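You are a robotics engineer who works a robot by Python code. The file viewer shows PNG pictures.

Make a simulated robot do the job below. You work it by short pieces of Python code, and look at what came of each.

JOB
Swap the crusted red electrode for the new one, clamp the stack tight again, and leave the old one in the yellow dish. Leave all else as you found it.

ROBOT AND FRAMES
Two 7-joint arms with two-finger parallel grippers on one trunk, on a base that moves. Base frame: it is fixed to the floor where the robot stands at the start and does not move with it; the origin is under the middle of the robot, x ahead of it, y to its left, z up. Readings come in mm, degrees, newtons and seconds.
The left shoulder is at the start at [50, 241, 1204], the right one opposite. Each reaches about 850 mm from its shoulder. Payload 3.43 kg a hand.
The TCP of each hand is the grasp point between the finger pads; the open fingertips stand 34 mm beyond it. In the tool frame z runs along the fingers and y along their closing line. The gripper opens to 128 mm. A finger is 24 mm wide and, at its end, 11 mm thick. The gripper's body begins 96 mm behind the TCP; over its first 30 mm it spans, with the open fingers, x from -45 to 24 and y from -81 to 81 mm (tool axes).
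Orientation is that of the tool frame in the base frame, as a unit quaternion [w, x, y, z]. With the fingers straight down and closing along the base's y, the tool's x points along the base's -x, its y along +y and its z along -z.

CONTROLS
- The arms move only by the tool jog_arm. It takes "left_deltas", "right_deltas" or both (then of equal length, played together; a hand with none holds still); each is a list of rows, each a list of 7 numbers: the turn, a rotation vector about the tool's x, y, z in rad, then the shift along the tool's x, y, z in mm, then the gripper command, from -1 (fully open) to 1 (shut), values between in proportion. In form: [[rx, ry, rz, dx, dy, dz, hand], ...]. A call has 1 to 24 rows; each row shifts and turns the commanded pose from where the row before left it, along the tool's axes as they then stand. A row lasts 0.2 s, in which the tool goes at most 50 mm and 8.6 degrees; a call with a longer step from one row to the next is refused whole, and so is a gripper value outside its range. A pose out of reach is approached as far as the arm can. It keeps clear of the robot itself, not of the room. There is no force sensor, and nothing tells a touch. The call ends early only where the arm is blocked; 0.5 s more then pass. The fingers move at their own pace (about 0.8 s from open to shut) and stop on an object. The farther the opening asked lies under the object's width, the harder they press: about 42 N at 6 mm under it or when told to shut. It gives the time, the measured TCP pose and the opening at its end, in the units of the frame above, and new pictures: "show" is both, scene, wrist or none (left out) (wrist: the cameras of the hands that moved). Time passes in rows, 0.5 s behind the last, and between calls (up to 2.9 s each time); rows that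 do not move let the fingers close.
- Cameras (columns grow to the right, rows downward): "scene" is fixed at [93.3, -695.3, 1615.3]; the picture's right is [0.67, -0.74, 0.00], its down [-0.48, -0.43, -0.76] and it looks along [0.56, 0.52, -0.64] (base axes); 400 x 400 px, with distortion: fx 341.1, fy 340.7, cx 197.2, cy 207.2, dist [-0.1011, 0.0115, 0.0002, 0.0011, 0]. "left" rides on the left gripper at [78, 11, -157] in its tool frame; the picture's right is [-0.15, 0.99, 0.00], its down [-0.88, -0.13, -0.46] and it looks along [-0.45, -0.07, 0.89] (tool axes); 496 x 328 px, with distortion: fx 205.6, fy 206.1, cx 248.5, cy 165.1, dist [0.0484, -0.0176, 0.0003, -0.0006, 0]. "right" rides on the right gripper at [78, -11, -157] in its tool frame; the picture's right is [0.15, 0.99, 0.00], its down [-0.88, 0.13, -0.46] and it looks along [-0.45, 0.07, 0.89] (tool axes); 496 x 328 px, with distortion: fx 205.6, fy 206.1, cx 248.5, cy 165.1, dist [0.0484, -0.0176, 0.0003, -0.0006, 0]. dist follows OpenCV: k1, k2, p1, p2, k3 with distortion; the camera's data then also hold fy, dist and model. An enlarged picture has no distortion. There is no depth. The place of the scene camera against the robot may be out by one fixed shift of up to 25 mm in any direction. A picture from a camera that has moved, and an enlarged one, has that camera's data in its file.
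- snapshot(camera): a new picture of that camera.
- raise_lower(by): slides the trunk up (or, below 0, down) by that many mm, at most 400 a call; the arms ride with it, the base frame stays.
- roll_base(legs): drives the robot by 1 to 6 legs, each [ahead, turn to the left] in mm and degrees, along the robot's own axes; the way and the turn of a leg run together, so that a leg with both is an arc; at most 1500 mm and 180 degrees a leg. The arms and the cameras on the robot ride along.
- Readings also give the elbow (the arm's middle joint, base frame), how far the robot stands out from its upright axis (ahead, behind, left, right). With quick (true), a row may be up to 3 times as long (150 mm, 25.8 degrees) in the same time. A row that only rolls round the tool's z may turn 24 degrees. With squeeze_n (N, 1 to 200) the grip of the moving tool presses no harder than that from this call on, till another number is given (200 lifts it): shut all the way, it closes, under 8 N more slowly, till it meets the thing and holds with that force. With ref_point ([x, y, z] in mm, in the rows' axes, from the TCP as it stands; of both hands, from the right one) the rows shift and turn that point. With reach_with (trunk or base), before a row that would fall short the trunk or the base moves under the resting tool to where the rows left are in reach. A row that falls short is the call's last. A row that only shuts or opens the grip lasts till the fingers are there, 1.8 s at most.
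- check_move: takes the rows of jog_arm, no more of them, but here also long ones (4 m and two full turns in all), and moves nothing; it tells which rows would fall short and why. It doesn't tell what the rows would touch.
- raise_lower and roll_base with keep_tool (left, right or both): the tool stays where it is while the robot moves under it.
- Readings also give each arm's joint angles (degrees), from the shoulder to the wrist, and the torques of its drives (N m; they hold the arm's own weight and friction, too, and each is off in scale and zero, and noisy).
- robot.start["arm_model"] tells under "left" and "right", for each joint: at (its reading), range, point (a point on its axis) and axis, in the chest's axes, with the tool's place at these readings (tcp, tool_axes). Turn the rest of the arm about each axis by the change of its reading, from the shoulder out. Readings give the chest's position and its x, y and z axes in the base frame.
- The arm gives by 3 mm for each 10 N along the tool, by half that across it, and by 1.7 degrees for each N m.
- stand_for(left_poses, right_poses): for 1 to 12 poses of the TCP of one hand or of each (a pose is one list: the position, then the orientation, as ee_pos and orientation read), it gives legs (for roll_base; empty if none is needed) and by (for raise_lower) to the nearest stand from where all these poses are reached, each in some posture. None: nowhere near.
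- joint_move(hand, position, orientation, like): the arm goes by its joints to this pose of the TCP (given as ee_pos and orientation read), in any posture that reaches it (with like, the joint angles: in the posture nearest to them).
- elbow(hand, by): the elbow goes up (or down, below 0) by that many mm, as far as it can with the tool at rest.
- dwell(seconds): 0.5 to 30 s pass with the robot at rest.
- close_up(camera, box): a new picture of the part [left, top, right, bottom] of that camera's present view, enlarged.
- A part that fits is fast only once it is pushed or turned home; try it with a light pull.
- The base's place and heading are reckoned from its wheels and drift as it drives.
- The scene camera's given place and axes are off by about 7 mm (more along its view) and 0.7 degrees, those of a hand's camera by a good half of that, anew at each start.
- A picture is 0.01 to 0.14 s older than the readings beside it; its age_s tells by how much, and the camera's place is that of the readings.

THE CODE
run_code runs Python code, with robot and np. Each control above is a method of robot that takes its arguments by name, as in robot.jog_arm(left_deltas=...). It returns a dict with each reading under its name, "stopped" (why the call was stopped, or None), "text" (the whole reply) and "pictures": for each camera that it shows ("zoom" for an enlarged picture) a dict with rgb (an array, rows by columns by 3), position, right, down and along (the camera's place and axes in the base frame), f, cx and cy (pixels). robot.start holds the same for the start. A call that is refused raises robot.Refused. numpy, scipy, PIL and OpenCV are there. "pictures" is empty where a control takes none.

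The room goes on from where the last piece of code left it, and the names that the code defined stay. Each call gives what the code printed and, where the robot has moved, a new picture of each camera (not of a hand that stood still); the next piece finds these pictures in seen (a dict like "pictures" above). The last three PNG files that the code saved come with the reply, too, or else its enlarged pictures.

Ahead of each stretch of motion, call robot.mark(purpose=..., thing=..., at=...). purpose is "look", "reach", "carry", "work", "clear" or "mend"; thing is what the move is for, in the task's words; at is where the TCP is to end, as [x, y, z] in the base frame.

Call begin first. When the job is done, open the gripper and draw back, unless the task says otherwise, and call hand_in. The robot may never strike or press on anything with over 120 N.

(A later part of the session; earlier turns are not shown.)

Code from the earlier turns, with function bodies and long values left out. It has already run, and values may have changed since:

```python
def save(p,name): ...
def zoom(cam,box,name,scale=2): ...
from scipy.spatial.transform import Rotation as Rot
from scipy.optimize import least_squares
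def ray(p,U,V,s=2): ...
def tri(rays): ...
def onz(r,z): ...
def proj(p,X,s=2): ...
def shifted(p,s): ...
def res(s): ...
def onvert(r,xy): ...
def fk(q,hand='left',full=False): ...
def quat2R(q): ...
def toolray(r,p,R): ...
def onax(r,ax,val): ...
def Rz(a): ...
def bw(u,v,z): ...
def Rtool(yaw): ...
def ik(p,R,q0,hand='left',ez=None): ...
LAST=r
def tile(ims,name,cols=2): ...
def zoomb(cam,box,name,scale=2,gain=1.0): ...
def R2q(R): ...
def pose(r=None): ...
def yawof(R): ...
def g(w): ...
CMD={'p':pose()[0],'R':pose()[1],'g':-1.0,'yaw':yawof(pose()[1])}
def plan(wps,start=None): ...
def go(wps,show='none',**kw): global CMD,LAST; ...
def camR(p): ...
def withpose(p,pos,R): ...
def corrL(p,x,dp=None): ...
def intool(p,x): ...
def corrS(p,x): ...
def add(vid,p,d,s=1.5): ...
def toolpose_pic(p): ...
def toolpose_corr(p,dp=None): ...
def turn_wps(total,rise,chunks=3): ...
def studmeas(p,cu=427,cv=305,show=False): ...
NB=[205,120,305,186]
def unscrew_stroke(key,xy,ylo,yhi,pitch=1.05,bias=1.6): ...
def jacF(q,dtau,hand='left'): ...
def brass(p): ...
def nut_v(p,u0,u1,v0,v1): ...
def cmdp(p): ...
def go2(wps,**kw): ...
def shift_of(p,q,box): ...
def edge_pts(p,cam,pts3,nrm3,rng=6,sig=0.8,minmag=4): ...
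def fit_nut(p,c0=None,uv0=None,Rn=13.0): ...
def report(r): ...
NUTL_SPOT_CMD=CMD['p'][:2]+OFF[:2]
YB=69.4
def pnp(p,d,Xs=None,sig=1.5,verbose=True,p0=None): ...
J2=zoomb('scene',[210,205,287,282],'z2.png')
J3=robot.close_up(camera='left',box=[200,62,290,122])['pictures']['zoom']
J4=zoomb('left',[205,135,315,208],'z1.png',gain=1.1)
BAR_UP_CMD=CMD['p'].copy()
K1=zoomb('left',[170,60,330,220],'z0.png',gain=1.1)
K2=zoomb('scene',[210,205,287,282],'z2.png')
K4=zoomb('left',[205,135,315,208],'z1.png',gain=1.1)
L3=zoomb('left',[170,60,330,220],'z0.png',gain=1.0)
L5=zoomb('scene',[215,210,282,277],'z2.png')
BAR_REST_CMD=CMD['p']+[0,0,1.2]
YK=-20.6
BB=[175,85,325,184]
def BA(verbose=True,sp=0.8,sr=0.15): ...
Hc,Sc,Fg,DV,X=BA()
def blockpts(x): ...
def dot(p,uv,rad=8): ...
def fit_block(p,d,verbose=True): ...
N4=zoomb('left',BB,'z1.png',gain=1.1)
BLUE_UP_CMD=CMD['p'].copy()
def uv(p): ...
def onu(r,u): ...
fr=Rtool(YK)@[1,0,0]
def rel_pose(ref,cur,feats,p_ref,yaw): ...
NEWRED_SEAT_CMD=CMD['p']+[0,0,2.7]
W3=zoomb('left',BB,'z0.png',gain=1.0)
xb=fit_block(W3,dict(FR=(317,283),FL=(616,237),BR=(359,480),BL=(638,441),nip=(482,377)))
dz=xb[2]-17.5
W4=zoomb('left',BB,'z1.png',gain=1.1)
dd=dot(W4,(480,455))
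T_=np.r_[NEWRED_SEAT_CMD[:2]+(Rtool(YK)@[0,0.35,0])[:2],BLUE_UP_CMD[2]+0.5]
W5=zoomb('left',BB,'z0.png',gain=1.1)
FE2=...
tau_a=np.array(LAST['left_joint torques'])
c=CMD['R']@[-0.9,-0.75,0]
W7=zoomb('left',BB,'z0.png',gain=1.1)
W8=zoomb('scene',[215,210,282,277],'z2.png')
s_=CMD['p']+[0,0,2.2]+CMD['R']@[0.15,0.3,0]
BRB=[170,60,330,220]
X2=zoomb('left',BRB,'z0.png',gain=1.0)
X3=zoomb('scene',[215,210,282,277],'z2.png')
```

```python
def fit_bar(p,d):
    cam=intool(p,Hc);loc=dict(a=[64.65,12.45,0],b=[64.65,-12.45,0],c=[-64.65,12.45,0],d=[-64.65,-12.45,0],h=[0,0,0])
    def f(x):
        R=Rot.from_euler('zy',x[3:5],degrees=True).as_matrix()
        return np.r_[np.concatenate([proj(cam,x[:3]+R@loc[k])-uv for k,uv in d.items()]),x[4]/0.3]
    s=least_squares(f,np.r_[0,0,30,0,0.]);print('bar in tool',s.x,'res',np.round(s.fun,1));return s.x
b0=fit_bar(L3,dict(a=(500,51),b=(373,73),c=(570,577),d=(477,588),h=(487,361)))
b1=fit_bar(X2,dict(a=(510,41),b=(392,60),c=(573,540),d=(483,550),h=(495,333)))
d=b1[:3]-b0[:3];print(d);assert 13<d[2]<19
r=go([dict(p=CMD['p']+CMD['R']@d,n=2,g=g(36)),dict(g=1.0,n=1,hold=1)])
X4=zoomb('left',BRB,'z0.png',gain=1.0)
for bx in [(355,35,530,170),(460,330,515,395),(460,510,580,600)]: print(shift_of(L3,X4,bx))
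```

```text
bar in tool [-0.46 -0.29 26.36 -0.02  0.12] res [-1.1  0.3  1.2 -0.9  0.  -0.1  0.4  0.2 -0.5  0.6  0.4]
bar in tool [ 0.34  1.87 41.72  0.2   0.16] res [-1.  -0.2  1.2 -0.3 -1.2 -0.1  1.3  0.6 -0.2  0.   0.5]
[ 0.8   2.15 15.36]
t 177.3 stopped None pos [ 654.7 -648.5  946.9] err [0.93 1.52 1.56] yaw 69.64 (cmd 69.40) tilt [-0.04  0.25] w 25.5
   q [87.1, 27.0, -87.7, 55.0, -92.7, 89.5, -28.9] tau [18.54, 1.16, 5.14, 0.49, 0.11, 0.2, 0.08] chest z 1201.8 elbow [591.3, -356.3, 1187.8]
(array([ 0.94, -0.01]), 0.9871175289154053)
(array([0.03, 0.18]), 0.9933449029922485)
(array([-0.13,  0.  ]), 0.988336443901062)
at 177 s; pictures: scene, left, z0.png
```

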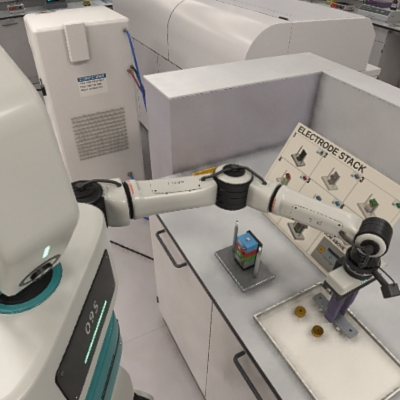

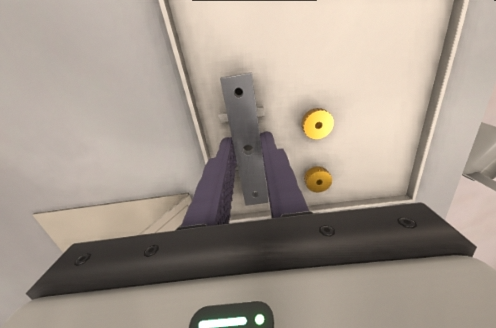

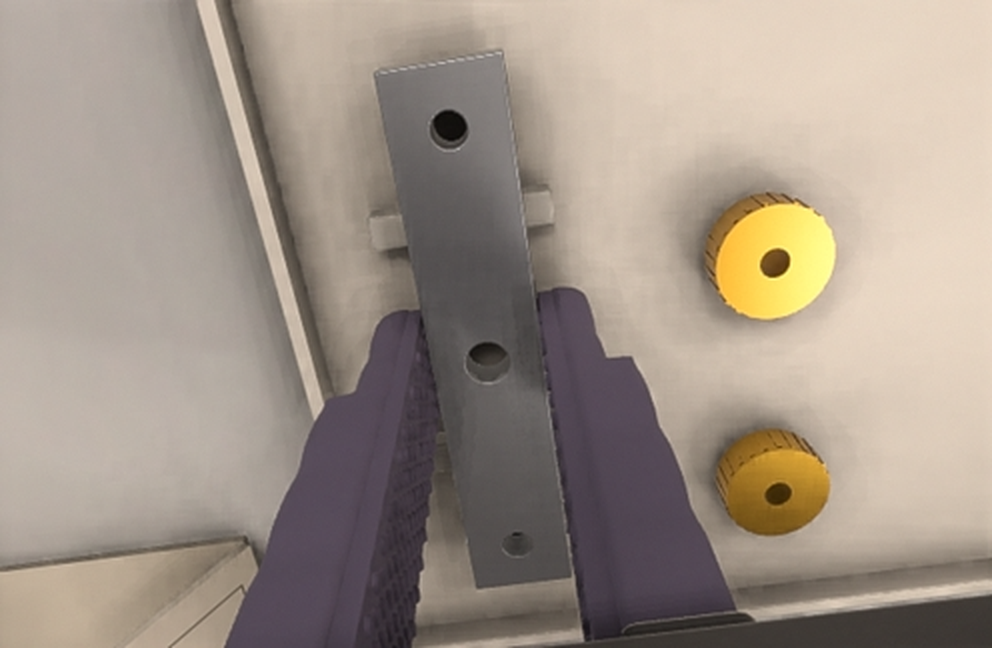

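```python
robot.mark(purpose='carry',thing='clamp bar onto the studs',at=[640,-388,1043])
tgt=BAR_UP_CMD+[-0.7,-0.2,1.2]
r=go([dict(p=CMD['p']+[0,0,16],n=1),dict(p=cmdp(bw(102,-228,1020)),n=2),dict(p=cmdp(bw(70,-150,1082)),n=3),dict(p=cmdp(bw(12,-18,1086)),n=4),dict(p=tgt+[0,0,8],n=1),dict(p=tgt,n=2)])
Y1=zoomb('left',BRB,'z0.png',gain=1.1);Y2=zoomb('scene',[210,205,287,282],'z2.png')
Y3=zoomb('left',[200,62,290,122],'z1.png',gain=1.3)
print('bar in hand',shift_of(K1,Y1,(460,330,515,395)))
for nm,bx in [('barR',(495,360,570,405)),('barRend',(500,395,615,465)),('barLend',(205,95,290,160)),('studR',(480,480,535,520))]: print(nm,shift_of(K2,Y2,bx))
for nm,bx in [('plBR',(295,10,345,60)),('wall',(360,170,392,235)),('pins',(530,172,572,215)),('blk',(512,145,540,185)),('plF',(590,10,630,300))]: print(nm,shift_of(K1,Y1,bx))
```

```text
t 180.2 stopped None pos [ 640.4 -387.2 1071.1] err [-0.01  1.04  1.4 ] yaw 69.64 (cmd 69.40) tilt [-0.1   0.35] w 25.5
   q [100.1, 75.4, -81.6, 109.5, -81.2, 106.5, -21.4] tau [10.04, -1.05, 6.34, -0.38, 0.05, 0.13, 0.03] chest z 1201.0 elbow [616.0, -101.3, 1220.4]
bar in hand (array([-0.01,  0.05]), 0.995436429977417)
barR (array([-1.56, -1.97]), 0.9842225313186646)
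barRend (array([-1.01, -1.78]), 0.9705939292907715)
barLend (array([-0.84, -3.14]), 0.9774578213691711)
studR (array([-0.08, -0.03]), 0.9991230964660645)
plBR (array([ 3.05, -6.3 ]), 0.8219127058982849)
wall (array([-0.21, -3.89]), 0.9894759654998779)
pins (array([-0.2 , -3.84]), 0.88481205701828)
blk (array([ 0.  , -4.33]), 0.9740993976593018)
plF (array([0.  , 4.44]), 0.9478487968444824)
at 180 s; pictures: scene, left, z0.png, z2.png, z1.png
```

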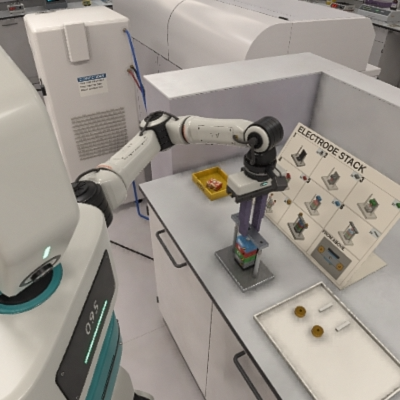

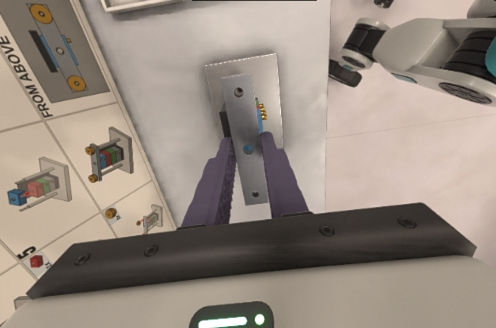

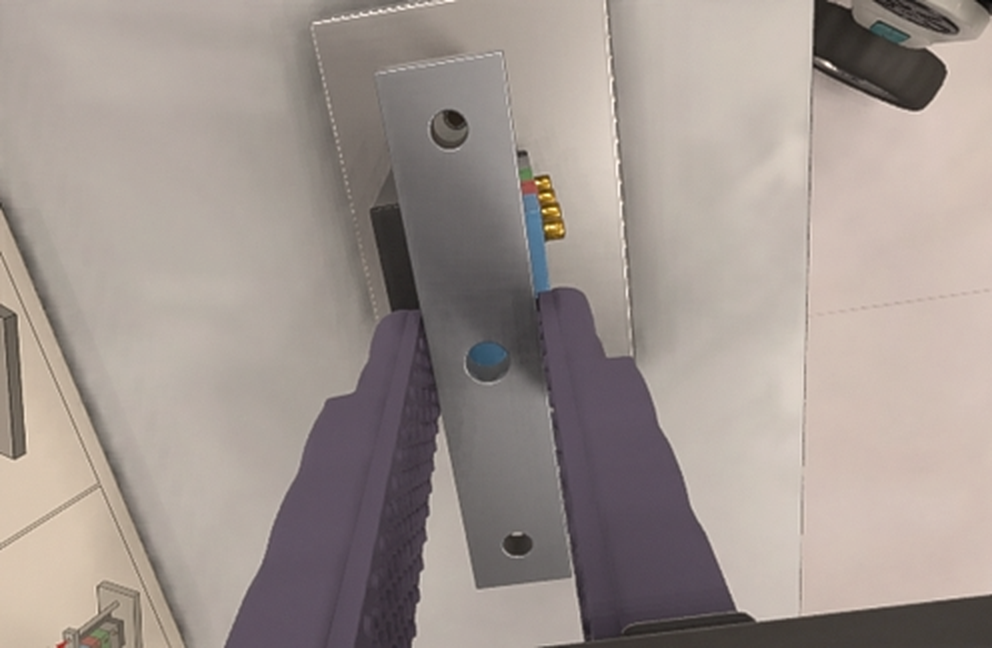

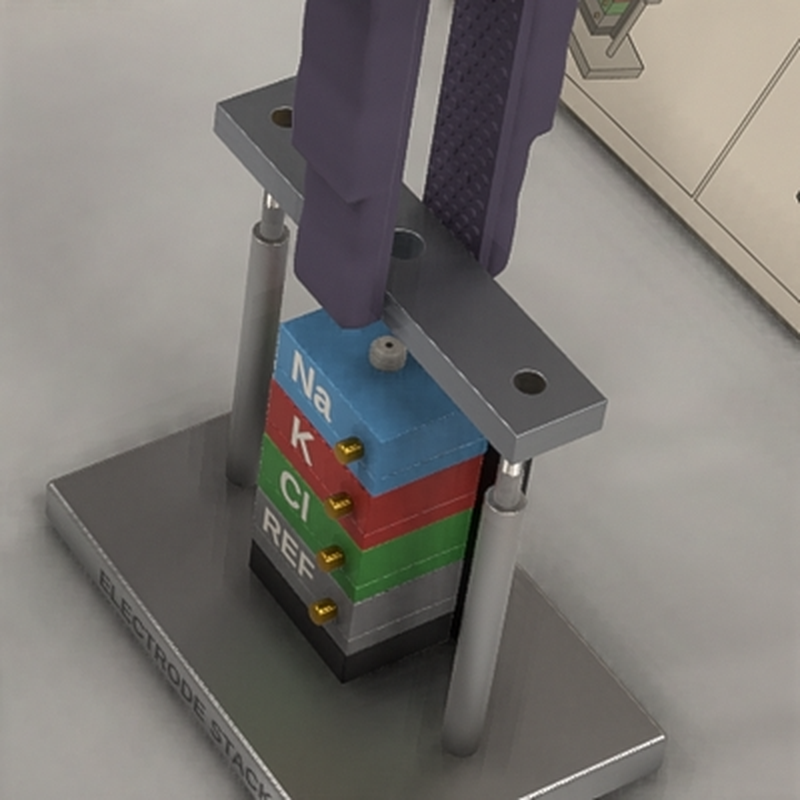

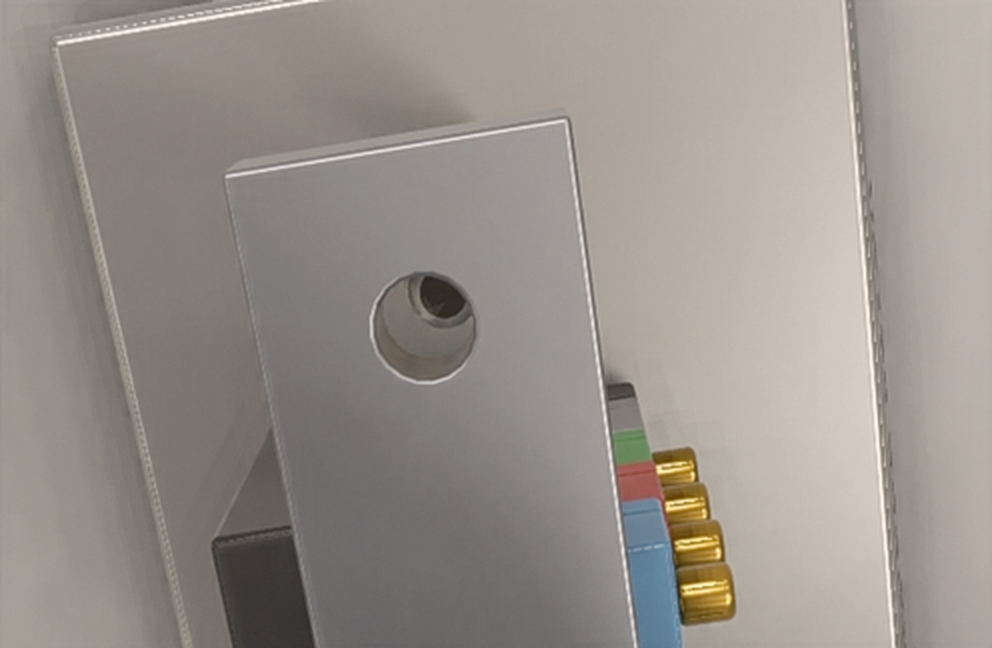

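```python
cam=intool(Y3,Hc)
hR=onax(ray(cam,424,327),2,26.4);print('hole R',hR)
pt,Rt=pnp(Y3,dict(plBR=(54,41),wallBR=(212,544),stR=(441,297),blkFR=(632,383)),p0=CMD['p']+[-0.3,0,1.4])
for k in ('stR','stL','nipNa'): print(k,Rt.T@(X[k]-pt))
for z in (40.5,41.5,42.5): print(onax(ray(cam,441,297),2,z))
c4=intool(K4,Hc);print('hole L',onax(ray(c4,457,530),2,26.4),'hole C',onax(ray(c4,388,133),2,26.4))
# the seated reference
c3=intool(J3,Hc);print('seated: stud L',onax(ray(intool(J4,Hc),459,599),2,13.1))
cs=corrS(Y2,Sc)
for z in (1044,1044.5,1045): print(z,uv(onz(ray(cs,530,382),z)),uv(onz(ray(cs,406,244),z)),uv(onz(ray(cs,284,118),z)))
cj=corrS(J2,Sc);print('seated',uv(onz(ray(cj,512,468),1016)),uv(onz(ray(cj,388,329),1016)),'studs',uv(X['stR']),uv(X['stL']))
```

```text
hole R [51.21 -0.06 26.4 ]
pnp pos [ 640.24 -388.44 1068.64] minus cmd [-0.17 -0.2  -1.06] rot [ 0.33 -0.29 -0.12] sd [0.27 0.21 0.99 0.1  0.1  0.16] 
  res [ 2.2  0.4 -1.1  2.8  0.8 -2.3 -2.4 -0.2]
stR [51.76  0.95 39.01]
stL [-51.9    1.34  39.74]
nipNa [ 0.2   1.01 57.  ]
[51.41  0.76 40.5 ]
[51.29  0.71 41.5 ]
[51.17  0.65 42.5 ]
hole L [-52.98   0.04  26.4 ] hole C [-0.9  -0.28 26.4 ]
seated: stud L [-52.94  -0.13  13.1 ]
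1044 [   4.18  -51.45 1044.  ] [   5.05    0.32 1044.  ] [   3.95   52.7  1044.  ]
1044.5 [   3.83  -51.82 1044.5 ] [   4.7   -0.1 1044.5] [   3.59   52.24 1044.5 ]
1045 [   3.48  -52.19 1045.  ] [   4.35   -0.51 1045.  ] [   3.24   51.77 1045.  ]
seated [   3.18  -51.93 1016.  ] [   3.39    0.26 1016.  ] studs [   2.82  -52.47 1029.25] [   3.19   51.19 1029.27]
at 180 s; pictures: none, as the robot has not moved
```

```python
tau_a=np.array(LAST['left_joint torques'])
c=CMD['R']@[0.1,0.55,0]
r=go([dict(p=CMD['p']+c+[0,0,-3],n=1),dict(p=CMD['p']+c+[0,0,-10.5],n=3)])
print('force',jacF(LAST['left_joint angles'],np.array(LAST['left_joint torques'])-tau_a))
Y4=zoomb('left',BRB,'z0.png',gain=1.2);Y5=zoomb('scene',[210,205,287,282],'z2.png')
print('bar in hand',shift_of(K1,Y4,(360,35,520,90)),shift_of(K1,Y4,(465,565,580,600)))
for nm,bx in [('barRend',(545,395,615,450)),('barLend',(205,95,262,150))]: print(nm,shift_of(Y2,Y5,bx))
```

```text
t 181.3 stopped None pos [ 641.4 -387.3 1060.8] err [1.54 0.84 1.6 ] yaw 69.64 (cmd 69.40) tilt [-0.04  0.25] w 25.5
   q [98.9, 75.8, -82.1, 110.2, -82.1, 105.0, -21.3] tau [10.49, -0.87, 6.58, -0.75, 0.11, 0.28, 0.0] chest z 1201.0 elbow [616.4, -98.7, 1219.7]
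force [-0.11  0.73  1.24]
bar in hand (array([1.32, 0.05]), 0.958229124546051) (array([-0.24, -0.12]), 0.9882216453552246)
barRend (array([-5.44, 34.05]), 0.988975465297699)
barLend (array([-2.34, 33.41]), 0.9805442690849304)
at 181 s; pictures: scene, left, z0.png, z2.png
```

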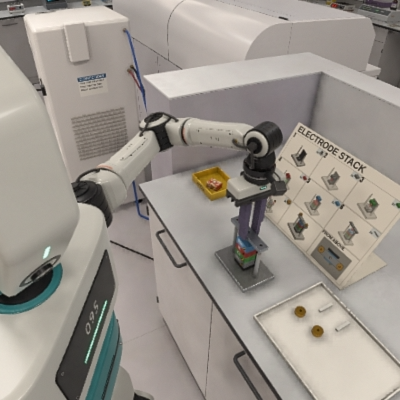

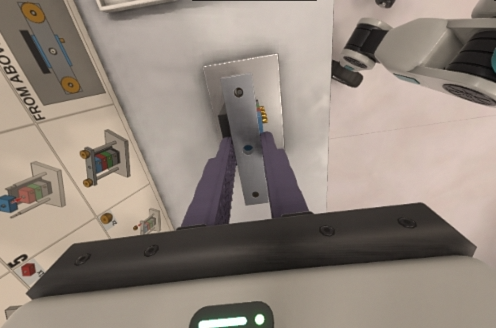

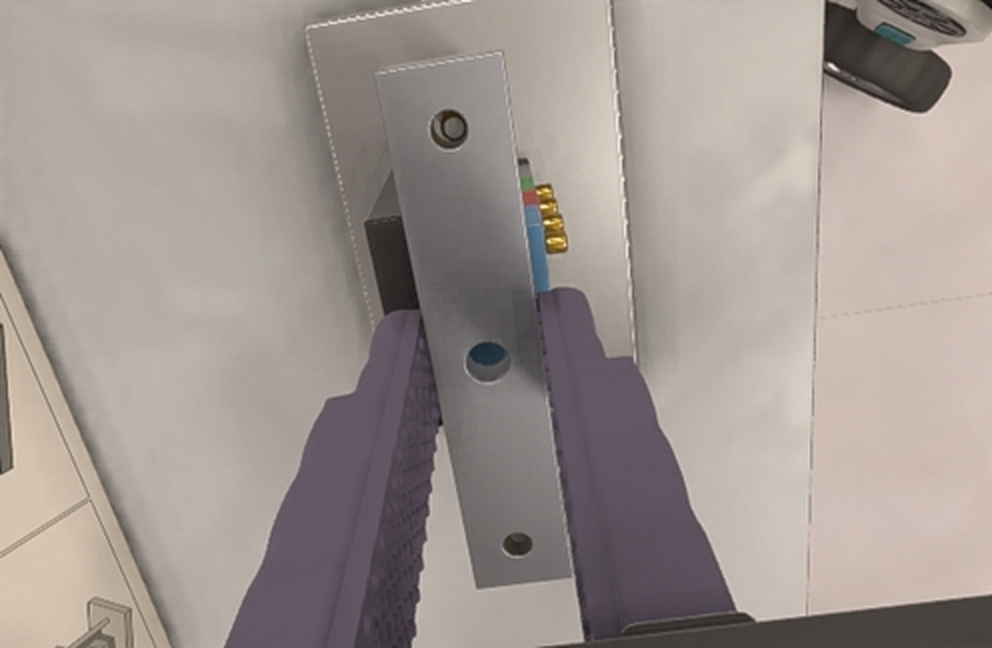

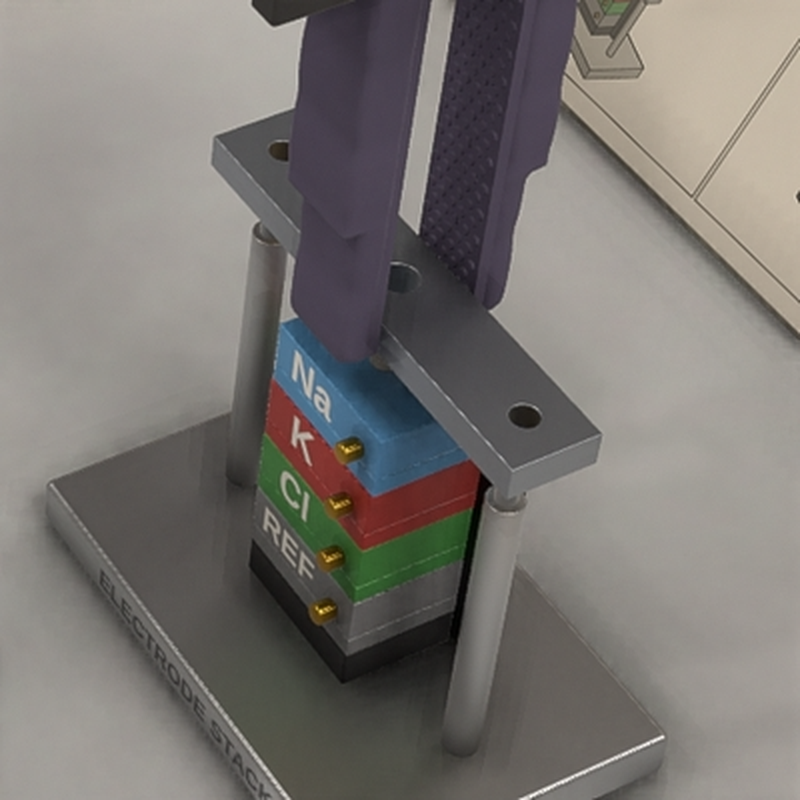

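```python
tau_a=np.array(LAST['left_joint torques'])
c=CMD['R']@[0.0,0.2,0]
r=go([dict(p=CMD['p']+c+[0,0,-11],n=2),dict(p=CMD['p']+c+[0,0,-20],n=4,hold=1)])
print('force',jacF(LAST['left_joint angles'],np.array(LAST['left_joint torques'])-tau_a))
Y6=zoomb('left',BRB,'z0.png',gain=1.2);Y7=zoomb('scene',[210,205,287,282],'z2.png');Y8=zoomb('left',[205,135,315,208],'z1.png',gain=1.1)
for nm,bx in [('barRend',(535,470,600,535)),('barLend',(195,175,255,240))]: print(nm,shift_of(J2,Y7,bx))
```

```text
t 182.8 stopped None pos [ 640.6 -386.6 1052.2] err [ 0.93  1.47 13.  ] yaw 69.54 (cmd 69.40) tilt [0.41 0.01] w 25.5
   q [97.6, 76.2, -82.3, 110.7, -83.1, 103.6, -21.5] tau [1.59, -2.01, 0.25, 0.34, 0.23, -0.57, 0.18] chest z 1200.6 elbow [615.8, -97.8, 1214.5]
force [  3.02  -3.5  -25.68]
barRend (array([ 10.04, -30.61]), 0.9826516509056091)
barLend (array([  6.86, -30.89]), 0.9712154865264893)
at 183 s; pictures: scene, left, z0.png, z2.png, z1.png
```

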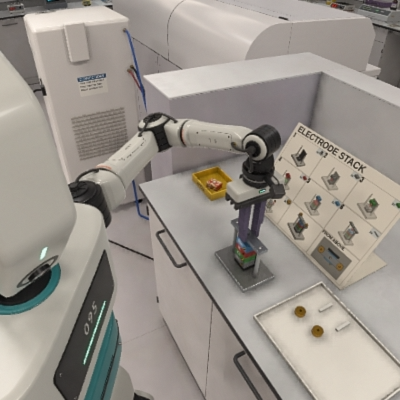

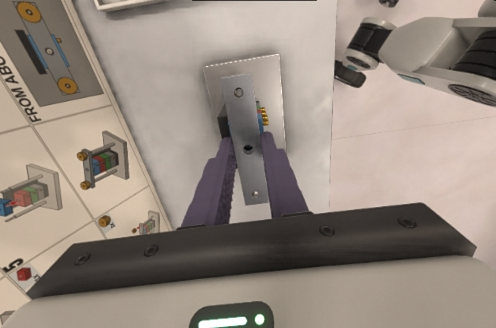

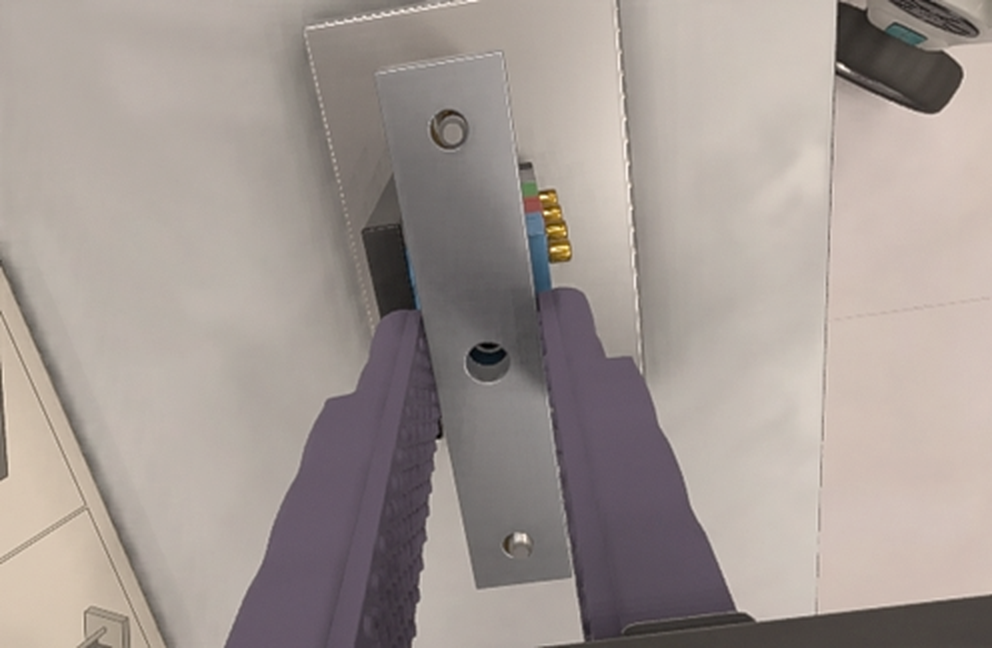

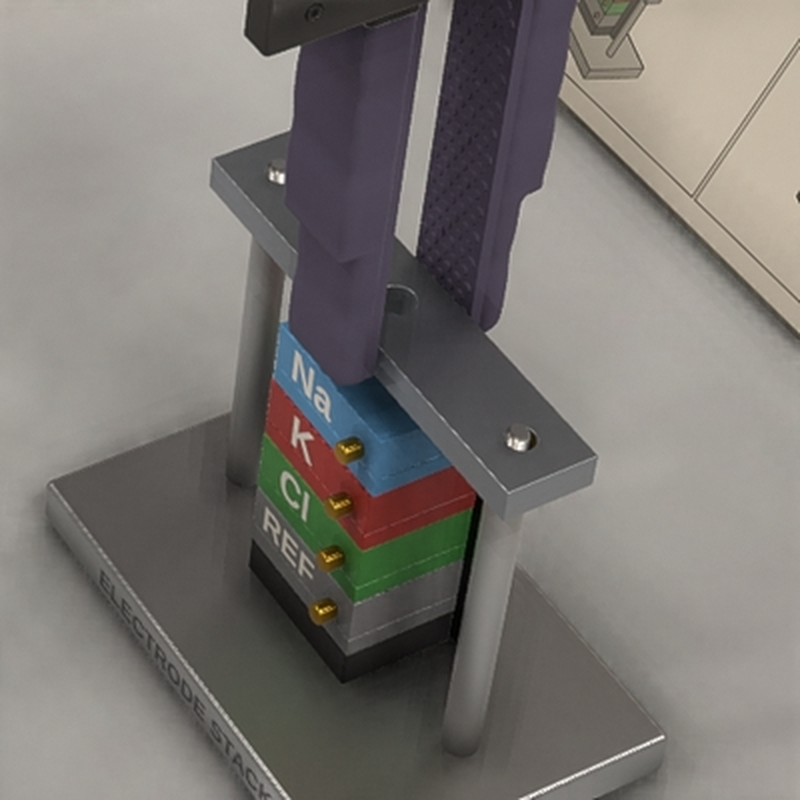

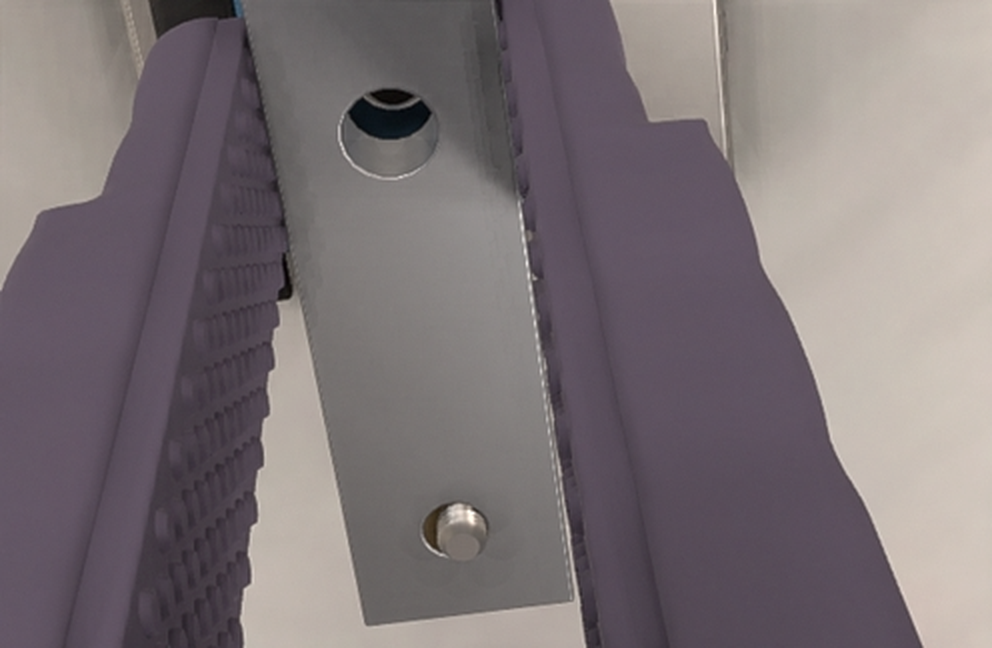

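```python
Y9=zoomb('left',[200,62,290,122],'z1.png',gain=1.3)
c8=intool(Y8,Hc);print('hole L',onax(ray(c8,455,530),2,26.4),'stud L',[onax(ray(c8,462,544),2,z) for z in (22.5,23.2,24)])
robot.mark(purpose='mend',thing='clamp bar caught on the studs: ease off and centre',at=[640,-388,1043])
r=go([dict(p=CMD['p']+[0,0,12.5]+CMD['R']@[0,0.7,0],n=2)])
Z1=zoomb('left',[205,135,315,208],'z0.png',gain=1.1);Z2=zoomb('left',[200,62,290,122],'z2.png',gain=1.3)
print('force',jacF(LAST['left_joint angles'],np.array(LAST['left_joint torques'])-tau_a))
```

```text
hole L [-52.94  -0.19  26.4 ] stud L [array([-52.27,   0.61,  22.5 ]), array([-52.78,   0.57,  23.2 ]), array([-53.36,   0.51,  24.  ])]
t 183.6 stopped None pos [ 640.1 -386.5 1053.6] err [1.08 1.32 1.9 ] yaw 69.73 (cmd 69.40) tilt [0.03 0.16] w 25.5
   q [97.7, 76.3, -82.0, 110.8, -82.6, 104.1, -21.3] tau [9.85, -0.69, 6.46, -0.36, 0.1, 0.24, 0.08] chest z 1199.3 elbow [616.0, -95.9, 1216.2]
force [-0.63 -0.24 -1.03]
at 184 s; pictures: scene, z1.png, z0.png, z2.png
```

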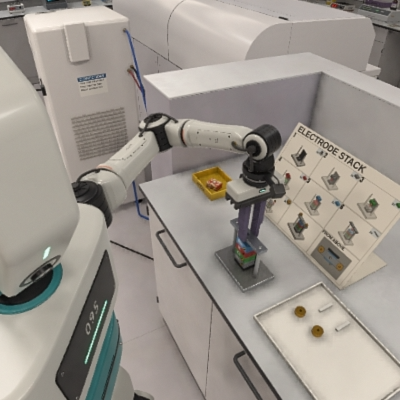

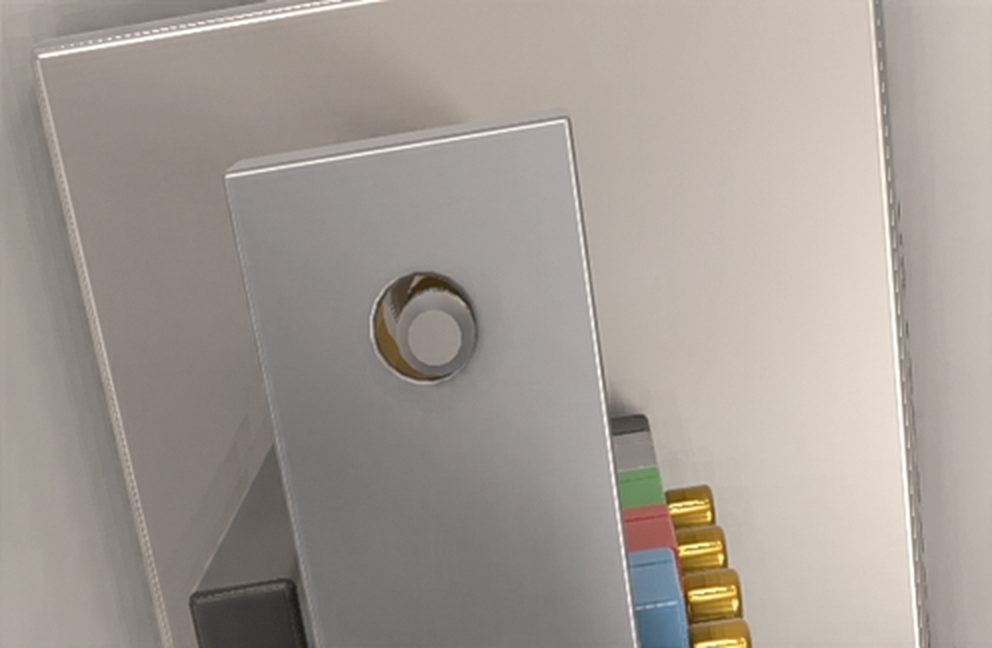

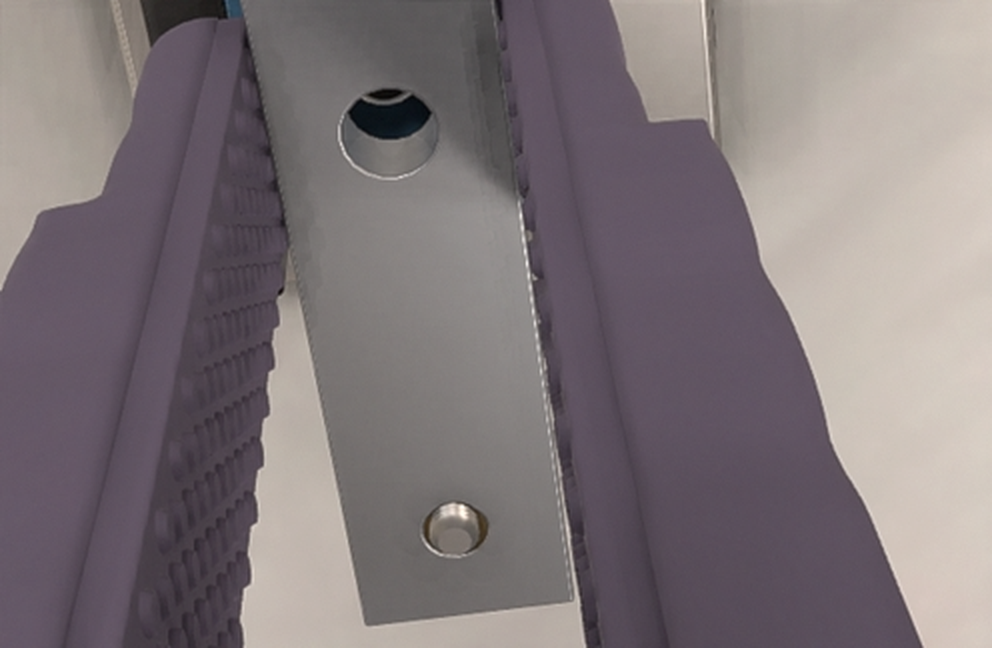

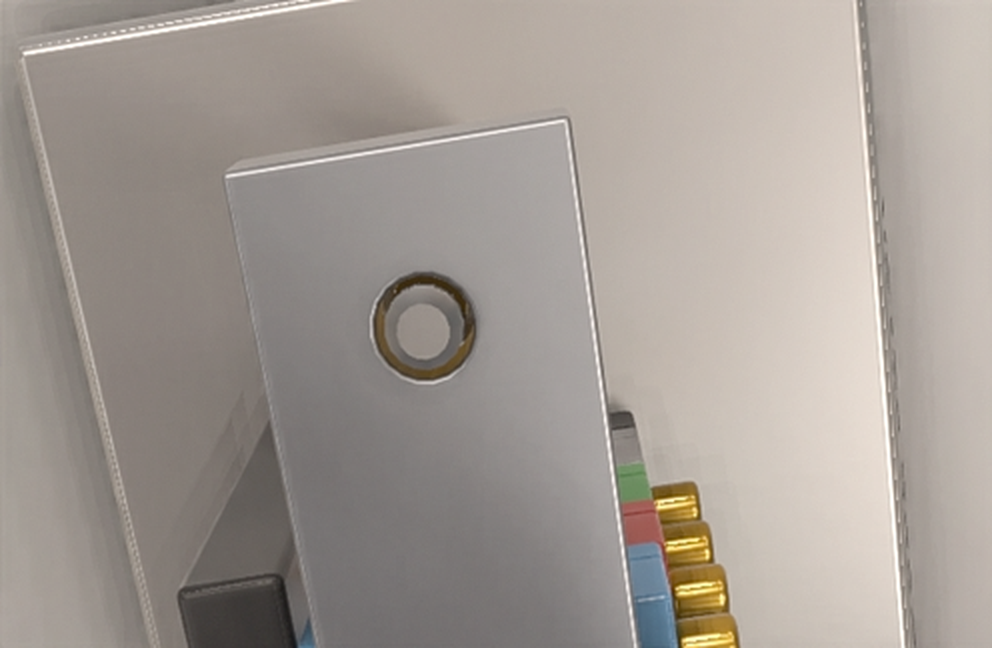

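```python
robot.mark(purpose='carry',thing='clamp bar onto the blue electrode',at=[640,-388,1043])
tau_a=np.array(LAST['left_joint torques']);Ya=robot.close_up(camera='scene',box=[210,205,287,282])['pictures']['zoom']
print(shift_of(J2,Ya,(535,470,600,535)) if False else '')
r=go([dict(p=CMD['p']+[0,0,-4.5],n=3)])
print('force',jacF(LAST['left_joint angles'],np.array(LAST['left_joint torques'])-tau_a))
Z3=zoomb('left',[205,135,315,208],'z0.png',gain=1.1);Z4=zoomb('left',[200,62,290,122],'z1.png',gain=1.3);Z5=zoomb('scene',[210,205,287,282],'z2.png')
print('moved',shift_of(Ya,Z5,(545,440,610,500)),'to seat',shift_of(J2,Z5,(535,470,600,535)))
```

```text
t 184.6 stopped None pos [ 639.4 -387.3 1049. ] err [0.38 0.52 1.8 ] yaw 69.54 (cmd 69.40) tilt [-0.04  0.25] w 25.5
   q [97.1, 76.5, -82.2, 111.1, -83.0, 103.4, -21.3] tau [9.29, -0.4, 6.31, -0.26, 0.05, 0.14, 0.07] chest z 1199.6 elbow [615.1, -97.4, 1213.4]
force [-0.1   0.3  -1.12]
moved (array([-3.75, 13.96]), 0.993384599685669) to seat (array([  2.34, -18.46]), 0.9860485196113586)
at 185 s; pictures: scene, left, z0.png, z1.png, z2.png
```

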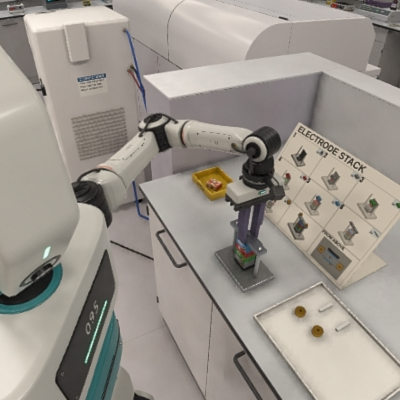

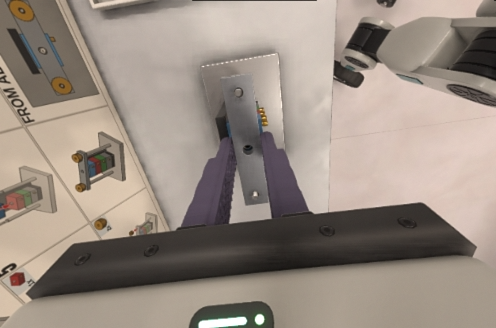

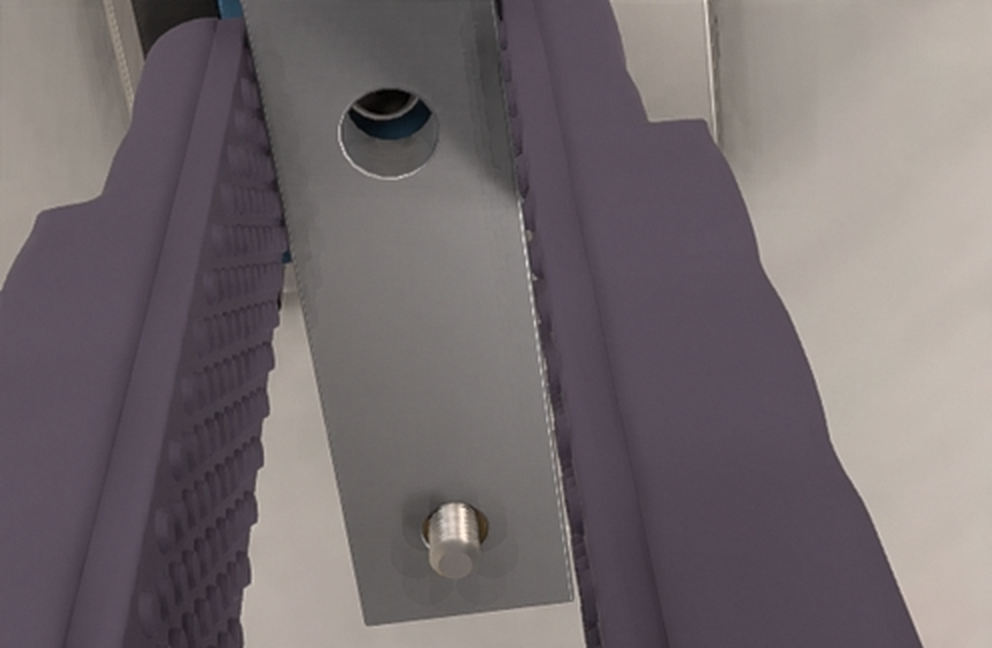

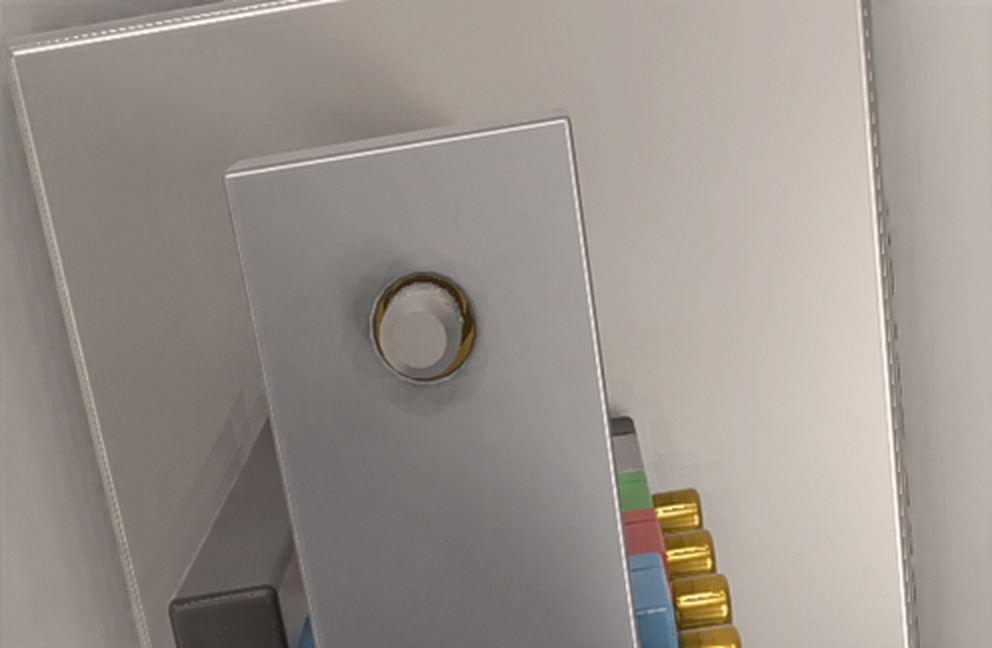

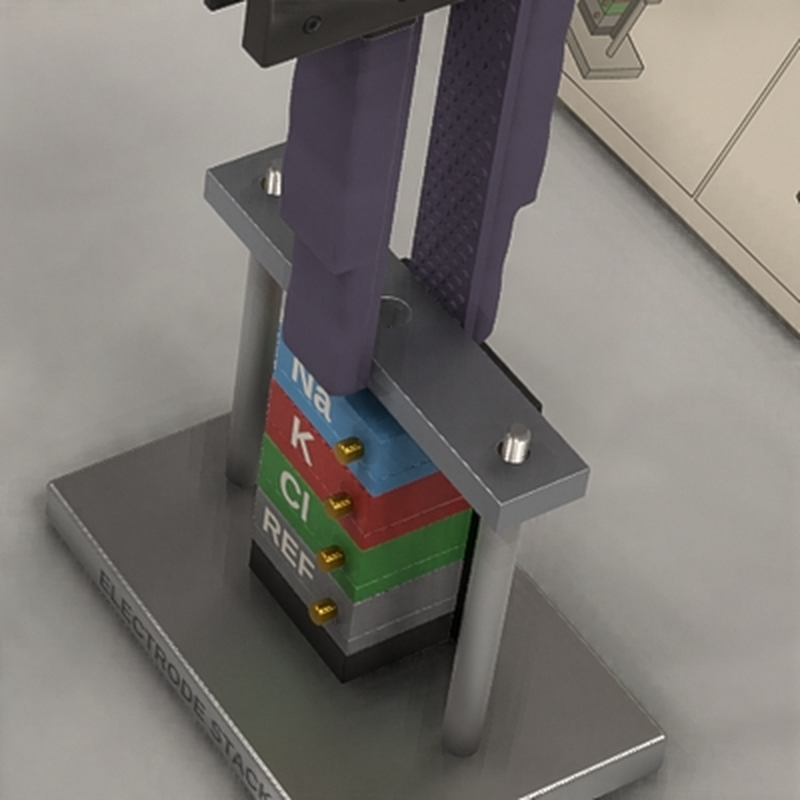

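```python
r=go([dict(p=CMD['p']+[0,0,-7.5]+CMD['R']@[0.05,-0.3,0],n=4,hold=1)])
print('force',jacF(LAST['left_joint angles'],np.array(LAST['left_joint torques'])-tau_a))
Z6=zoomb('left',[205,135,315,208],'z0.png',gain=1.1);Z7=zoomb('left',[200,62,290,122],'z1.png',gain=1.3);Z8=zoomb('scene',[210,205,287,282],'z2.png')
for nm,bx in [('barRend',(535,470,600,535)),('barLend',(195,175,255,240))]: print(nm,shift_of(J2,Z8,bx))
```

```text
t 185.8 stopped None pos [ 639.3 -385.5 1041.9] err [0.02 2.47 2.2 ] yaw 69.64 (cmd 69.40) tilt [0.09 0.07] w 25.5
   q [96.4, 76.7, -82.5, 111.4, -83.6, 102.4, -21.3] tau [7.89, -0.99, 5.66, -0.35, 0.1, 0.12, 0.1] chest z 1199.7 elbow [613.7, -95.6, 1212.9]
force [ 0.97 -0.58 -4.93]
barRend (array([0.69, 0.25]), 0.9906202554702759)
barLend (array([ 0.47, -0.62]), 0.9839873909950256)
at 186 s; pictures: scene, left, z0.png, z1.png, z2.png
```

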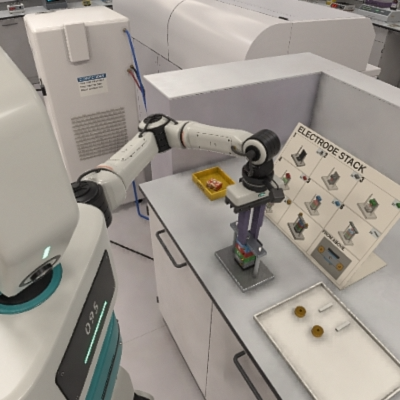

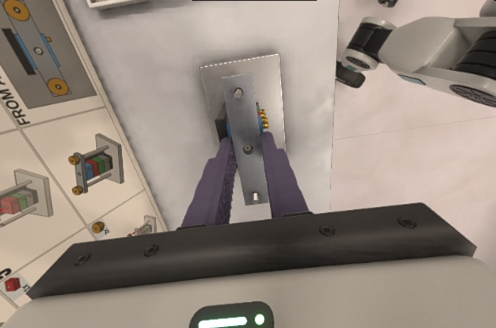

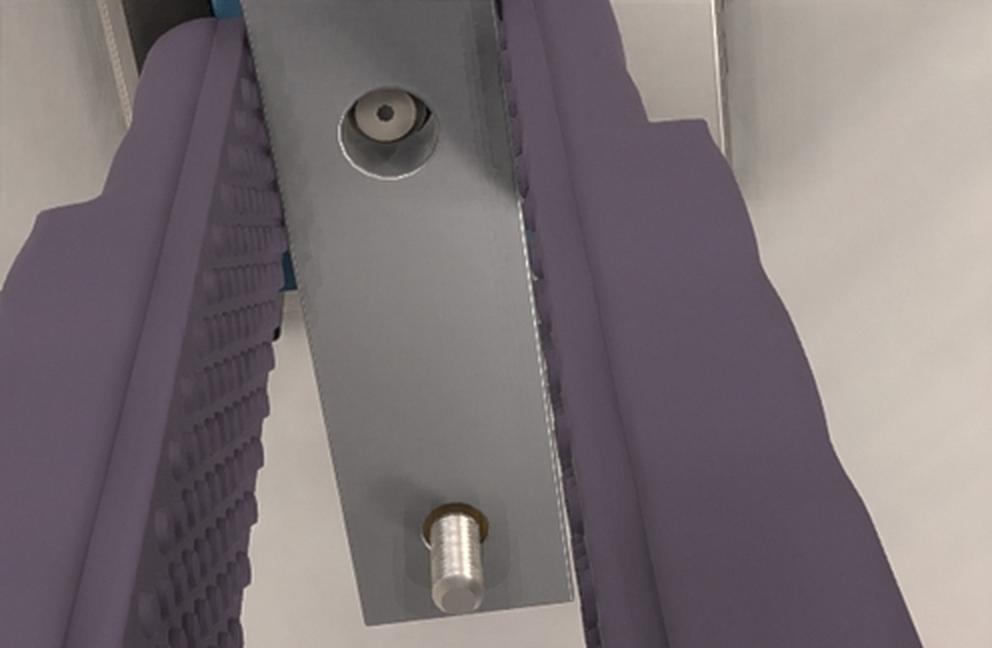

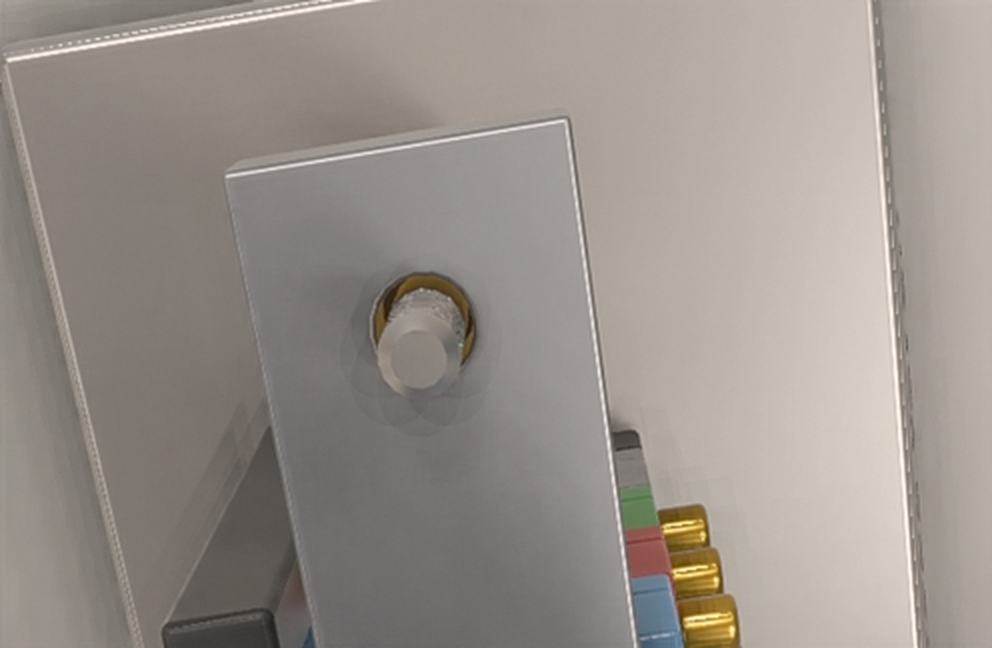

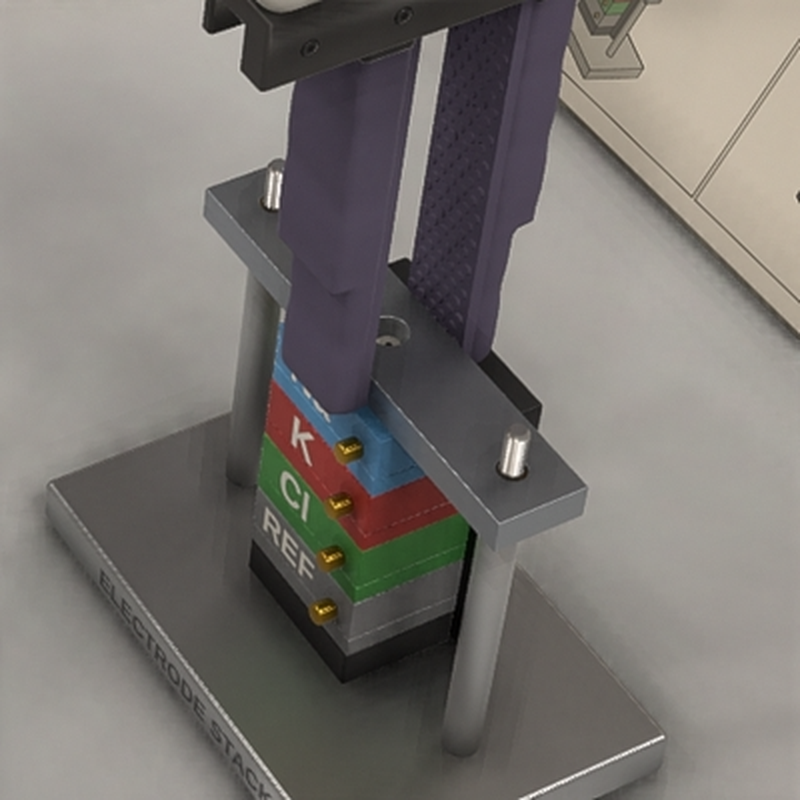

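```python
robot.mark(purpose='clear',thing='clamp bar',at=[640,-388,1080])
s_=CMD['p']+[0,0,1.7]
r=go([dict(p=s_,n=1),dict(g=g(38),n=1,hold=1),dict(p=s_+[0,0,30],n=2)])
OFF=np.array([0.0,0.0,1.4])
robot.mark(purpose='reach',thing='left clamp nut in the tray',at=[609,-581,942])
NLT=np.r_[NUTL_SPOT_CMD,0]
r=go([dict(p=cmdp(bw(8,-20,1086)),yaw=YB+8,n=1),dict(p=cmdp(bw(24,-110,1080)),yaw=YB+41,n=4),dict(p=cmdp(bw(40,-182,1020)),yaw=YB+74,n=4),dict(p=cmdp(NLT+[0,0,975]),yaw=160,n=2),dict(p=cmdp(NLT+[0,0,958]),n=1)])
a1=zoomb('left',NB,'z0.png',gain=1.0);a2=zoomb('scene',[210,205,287,282],'z2.png')
for nm,bx in [('barRend',(535,470,600,535)),('barLend',(195,175,255,240))]: print(nm,shift_of(J2,a2,bx))
```

```text
t 187.8 stopped None pos [ 638.8 -386.6 1074.5] err [-0.48  1.37  3.1 ] yaw 69.64 (cmd 69.40) tilt [0.09 0.07] w 38.5
   q [99.1, 75.3, -79.9, 109.6, -81.3, 107.2, -21.0] tau [8.96, -2.37, 6.02, -0.46, 0.04, 0.18, 0.1] chest z 1199.6 elbow [617.7, -102.9, 1220.4]
t 190.7 stopped None pos [ 609.3 -580.2  958.1] err [0.52 0.65 1.5 ] yaw 160.19 (cmd 160.00) tilt [0.15 0.21] w 38.5
   q [89.4, 42.2, -90.1, 85.0, -90.4, 89.7, 76.5] tau [15.54, 1.42, 6.48, 0.58, -0.01, 0.09, 0.06] chest z 1198.8 elbow [625.5, -281.7, 1197.1]
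barRend (array([-0.37,  0.66]), 0.9789156913757324)
barLend (array([-0.15, -0.11]), 0.9948580861091614)
at 191 s; pictures: scene, left, z0.png, z2.png
```

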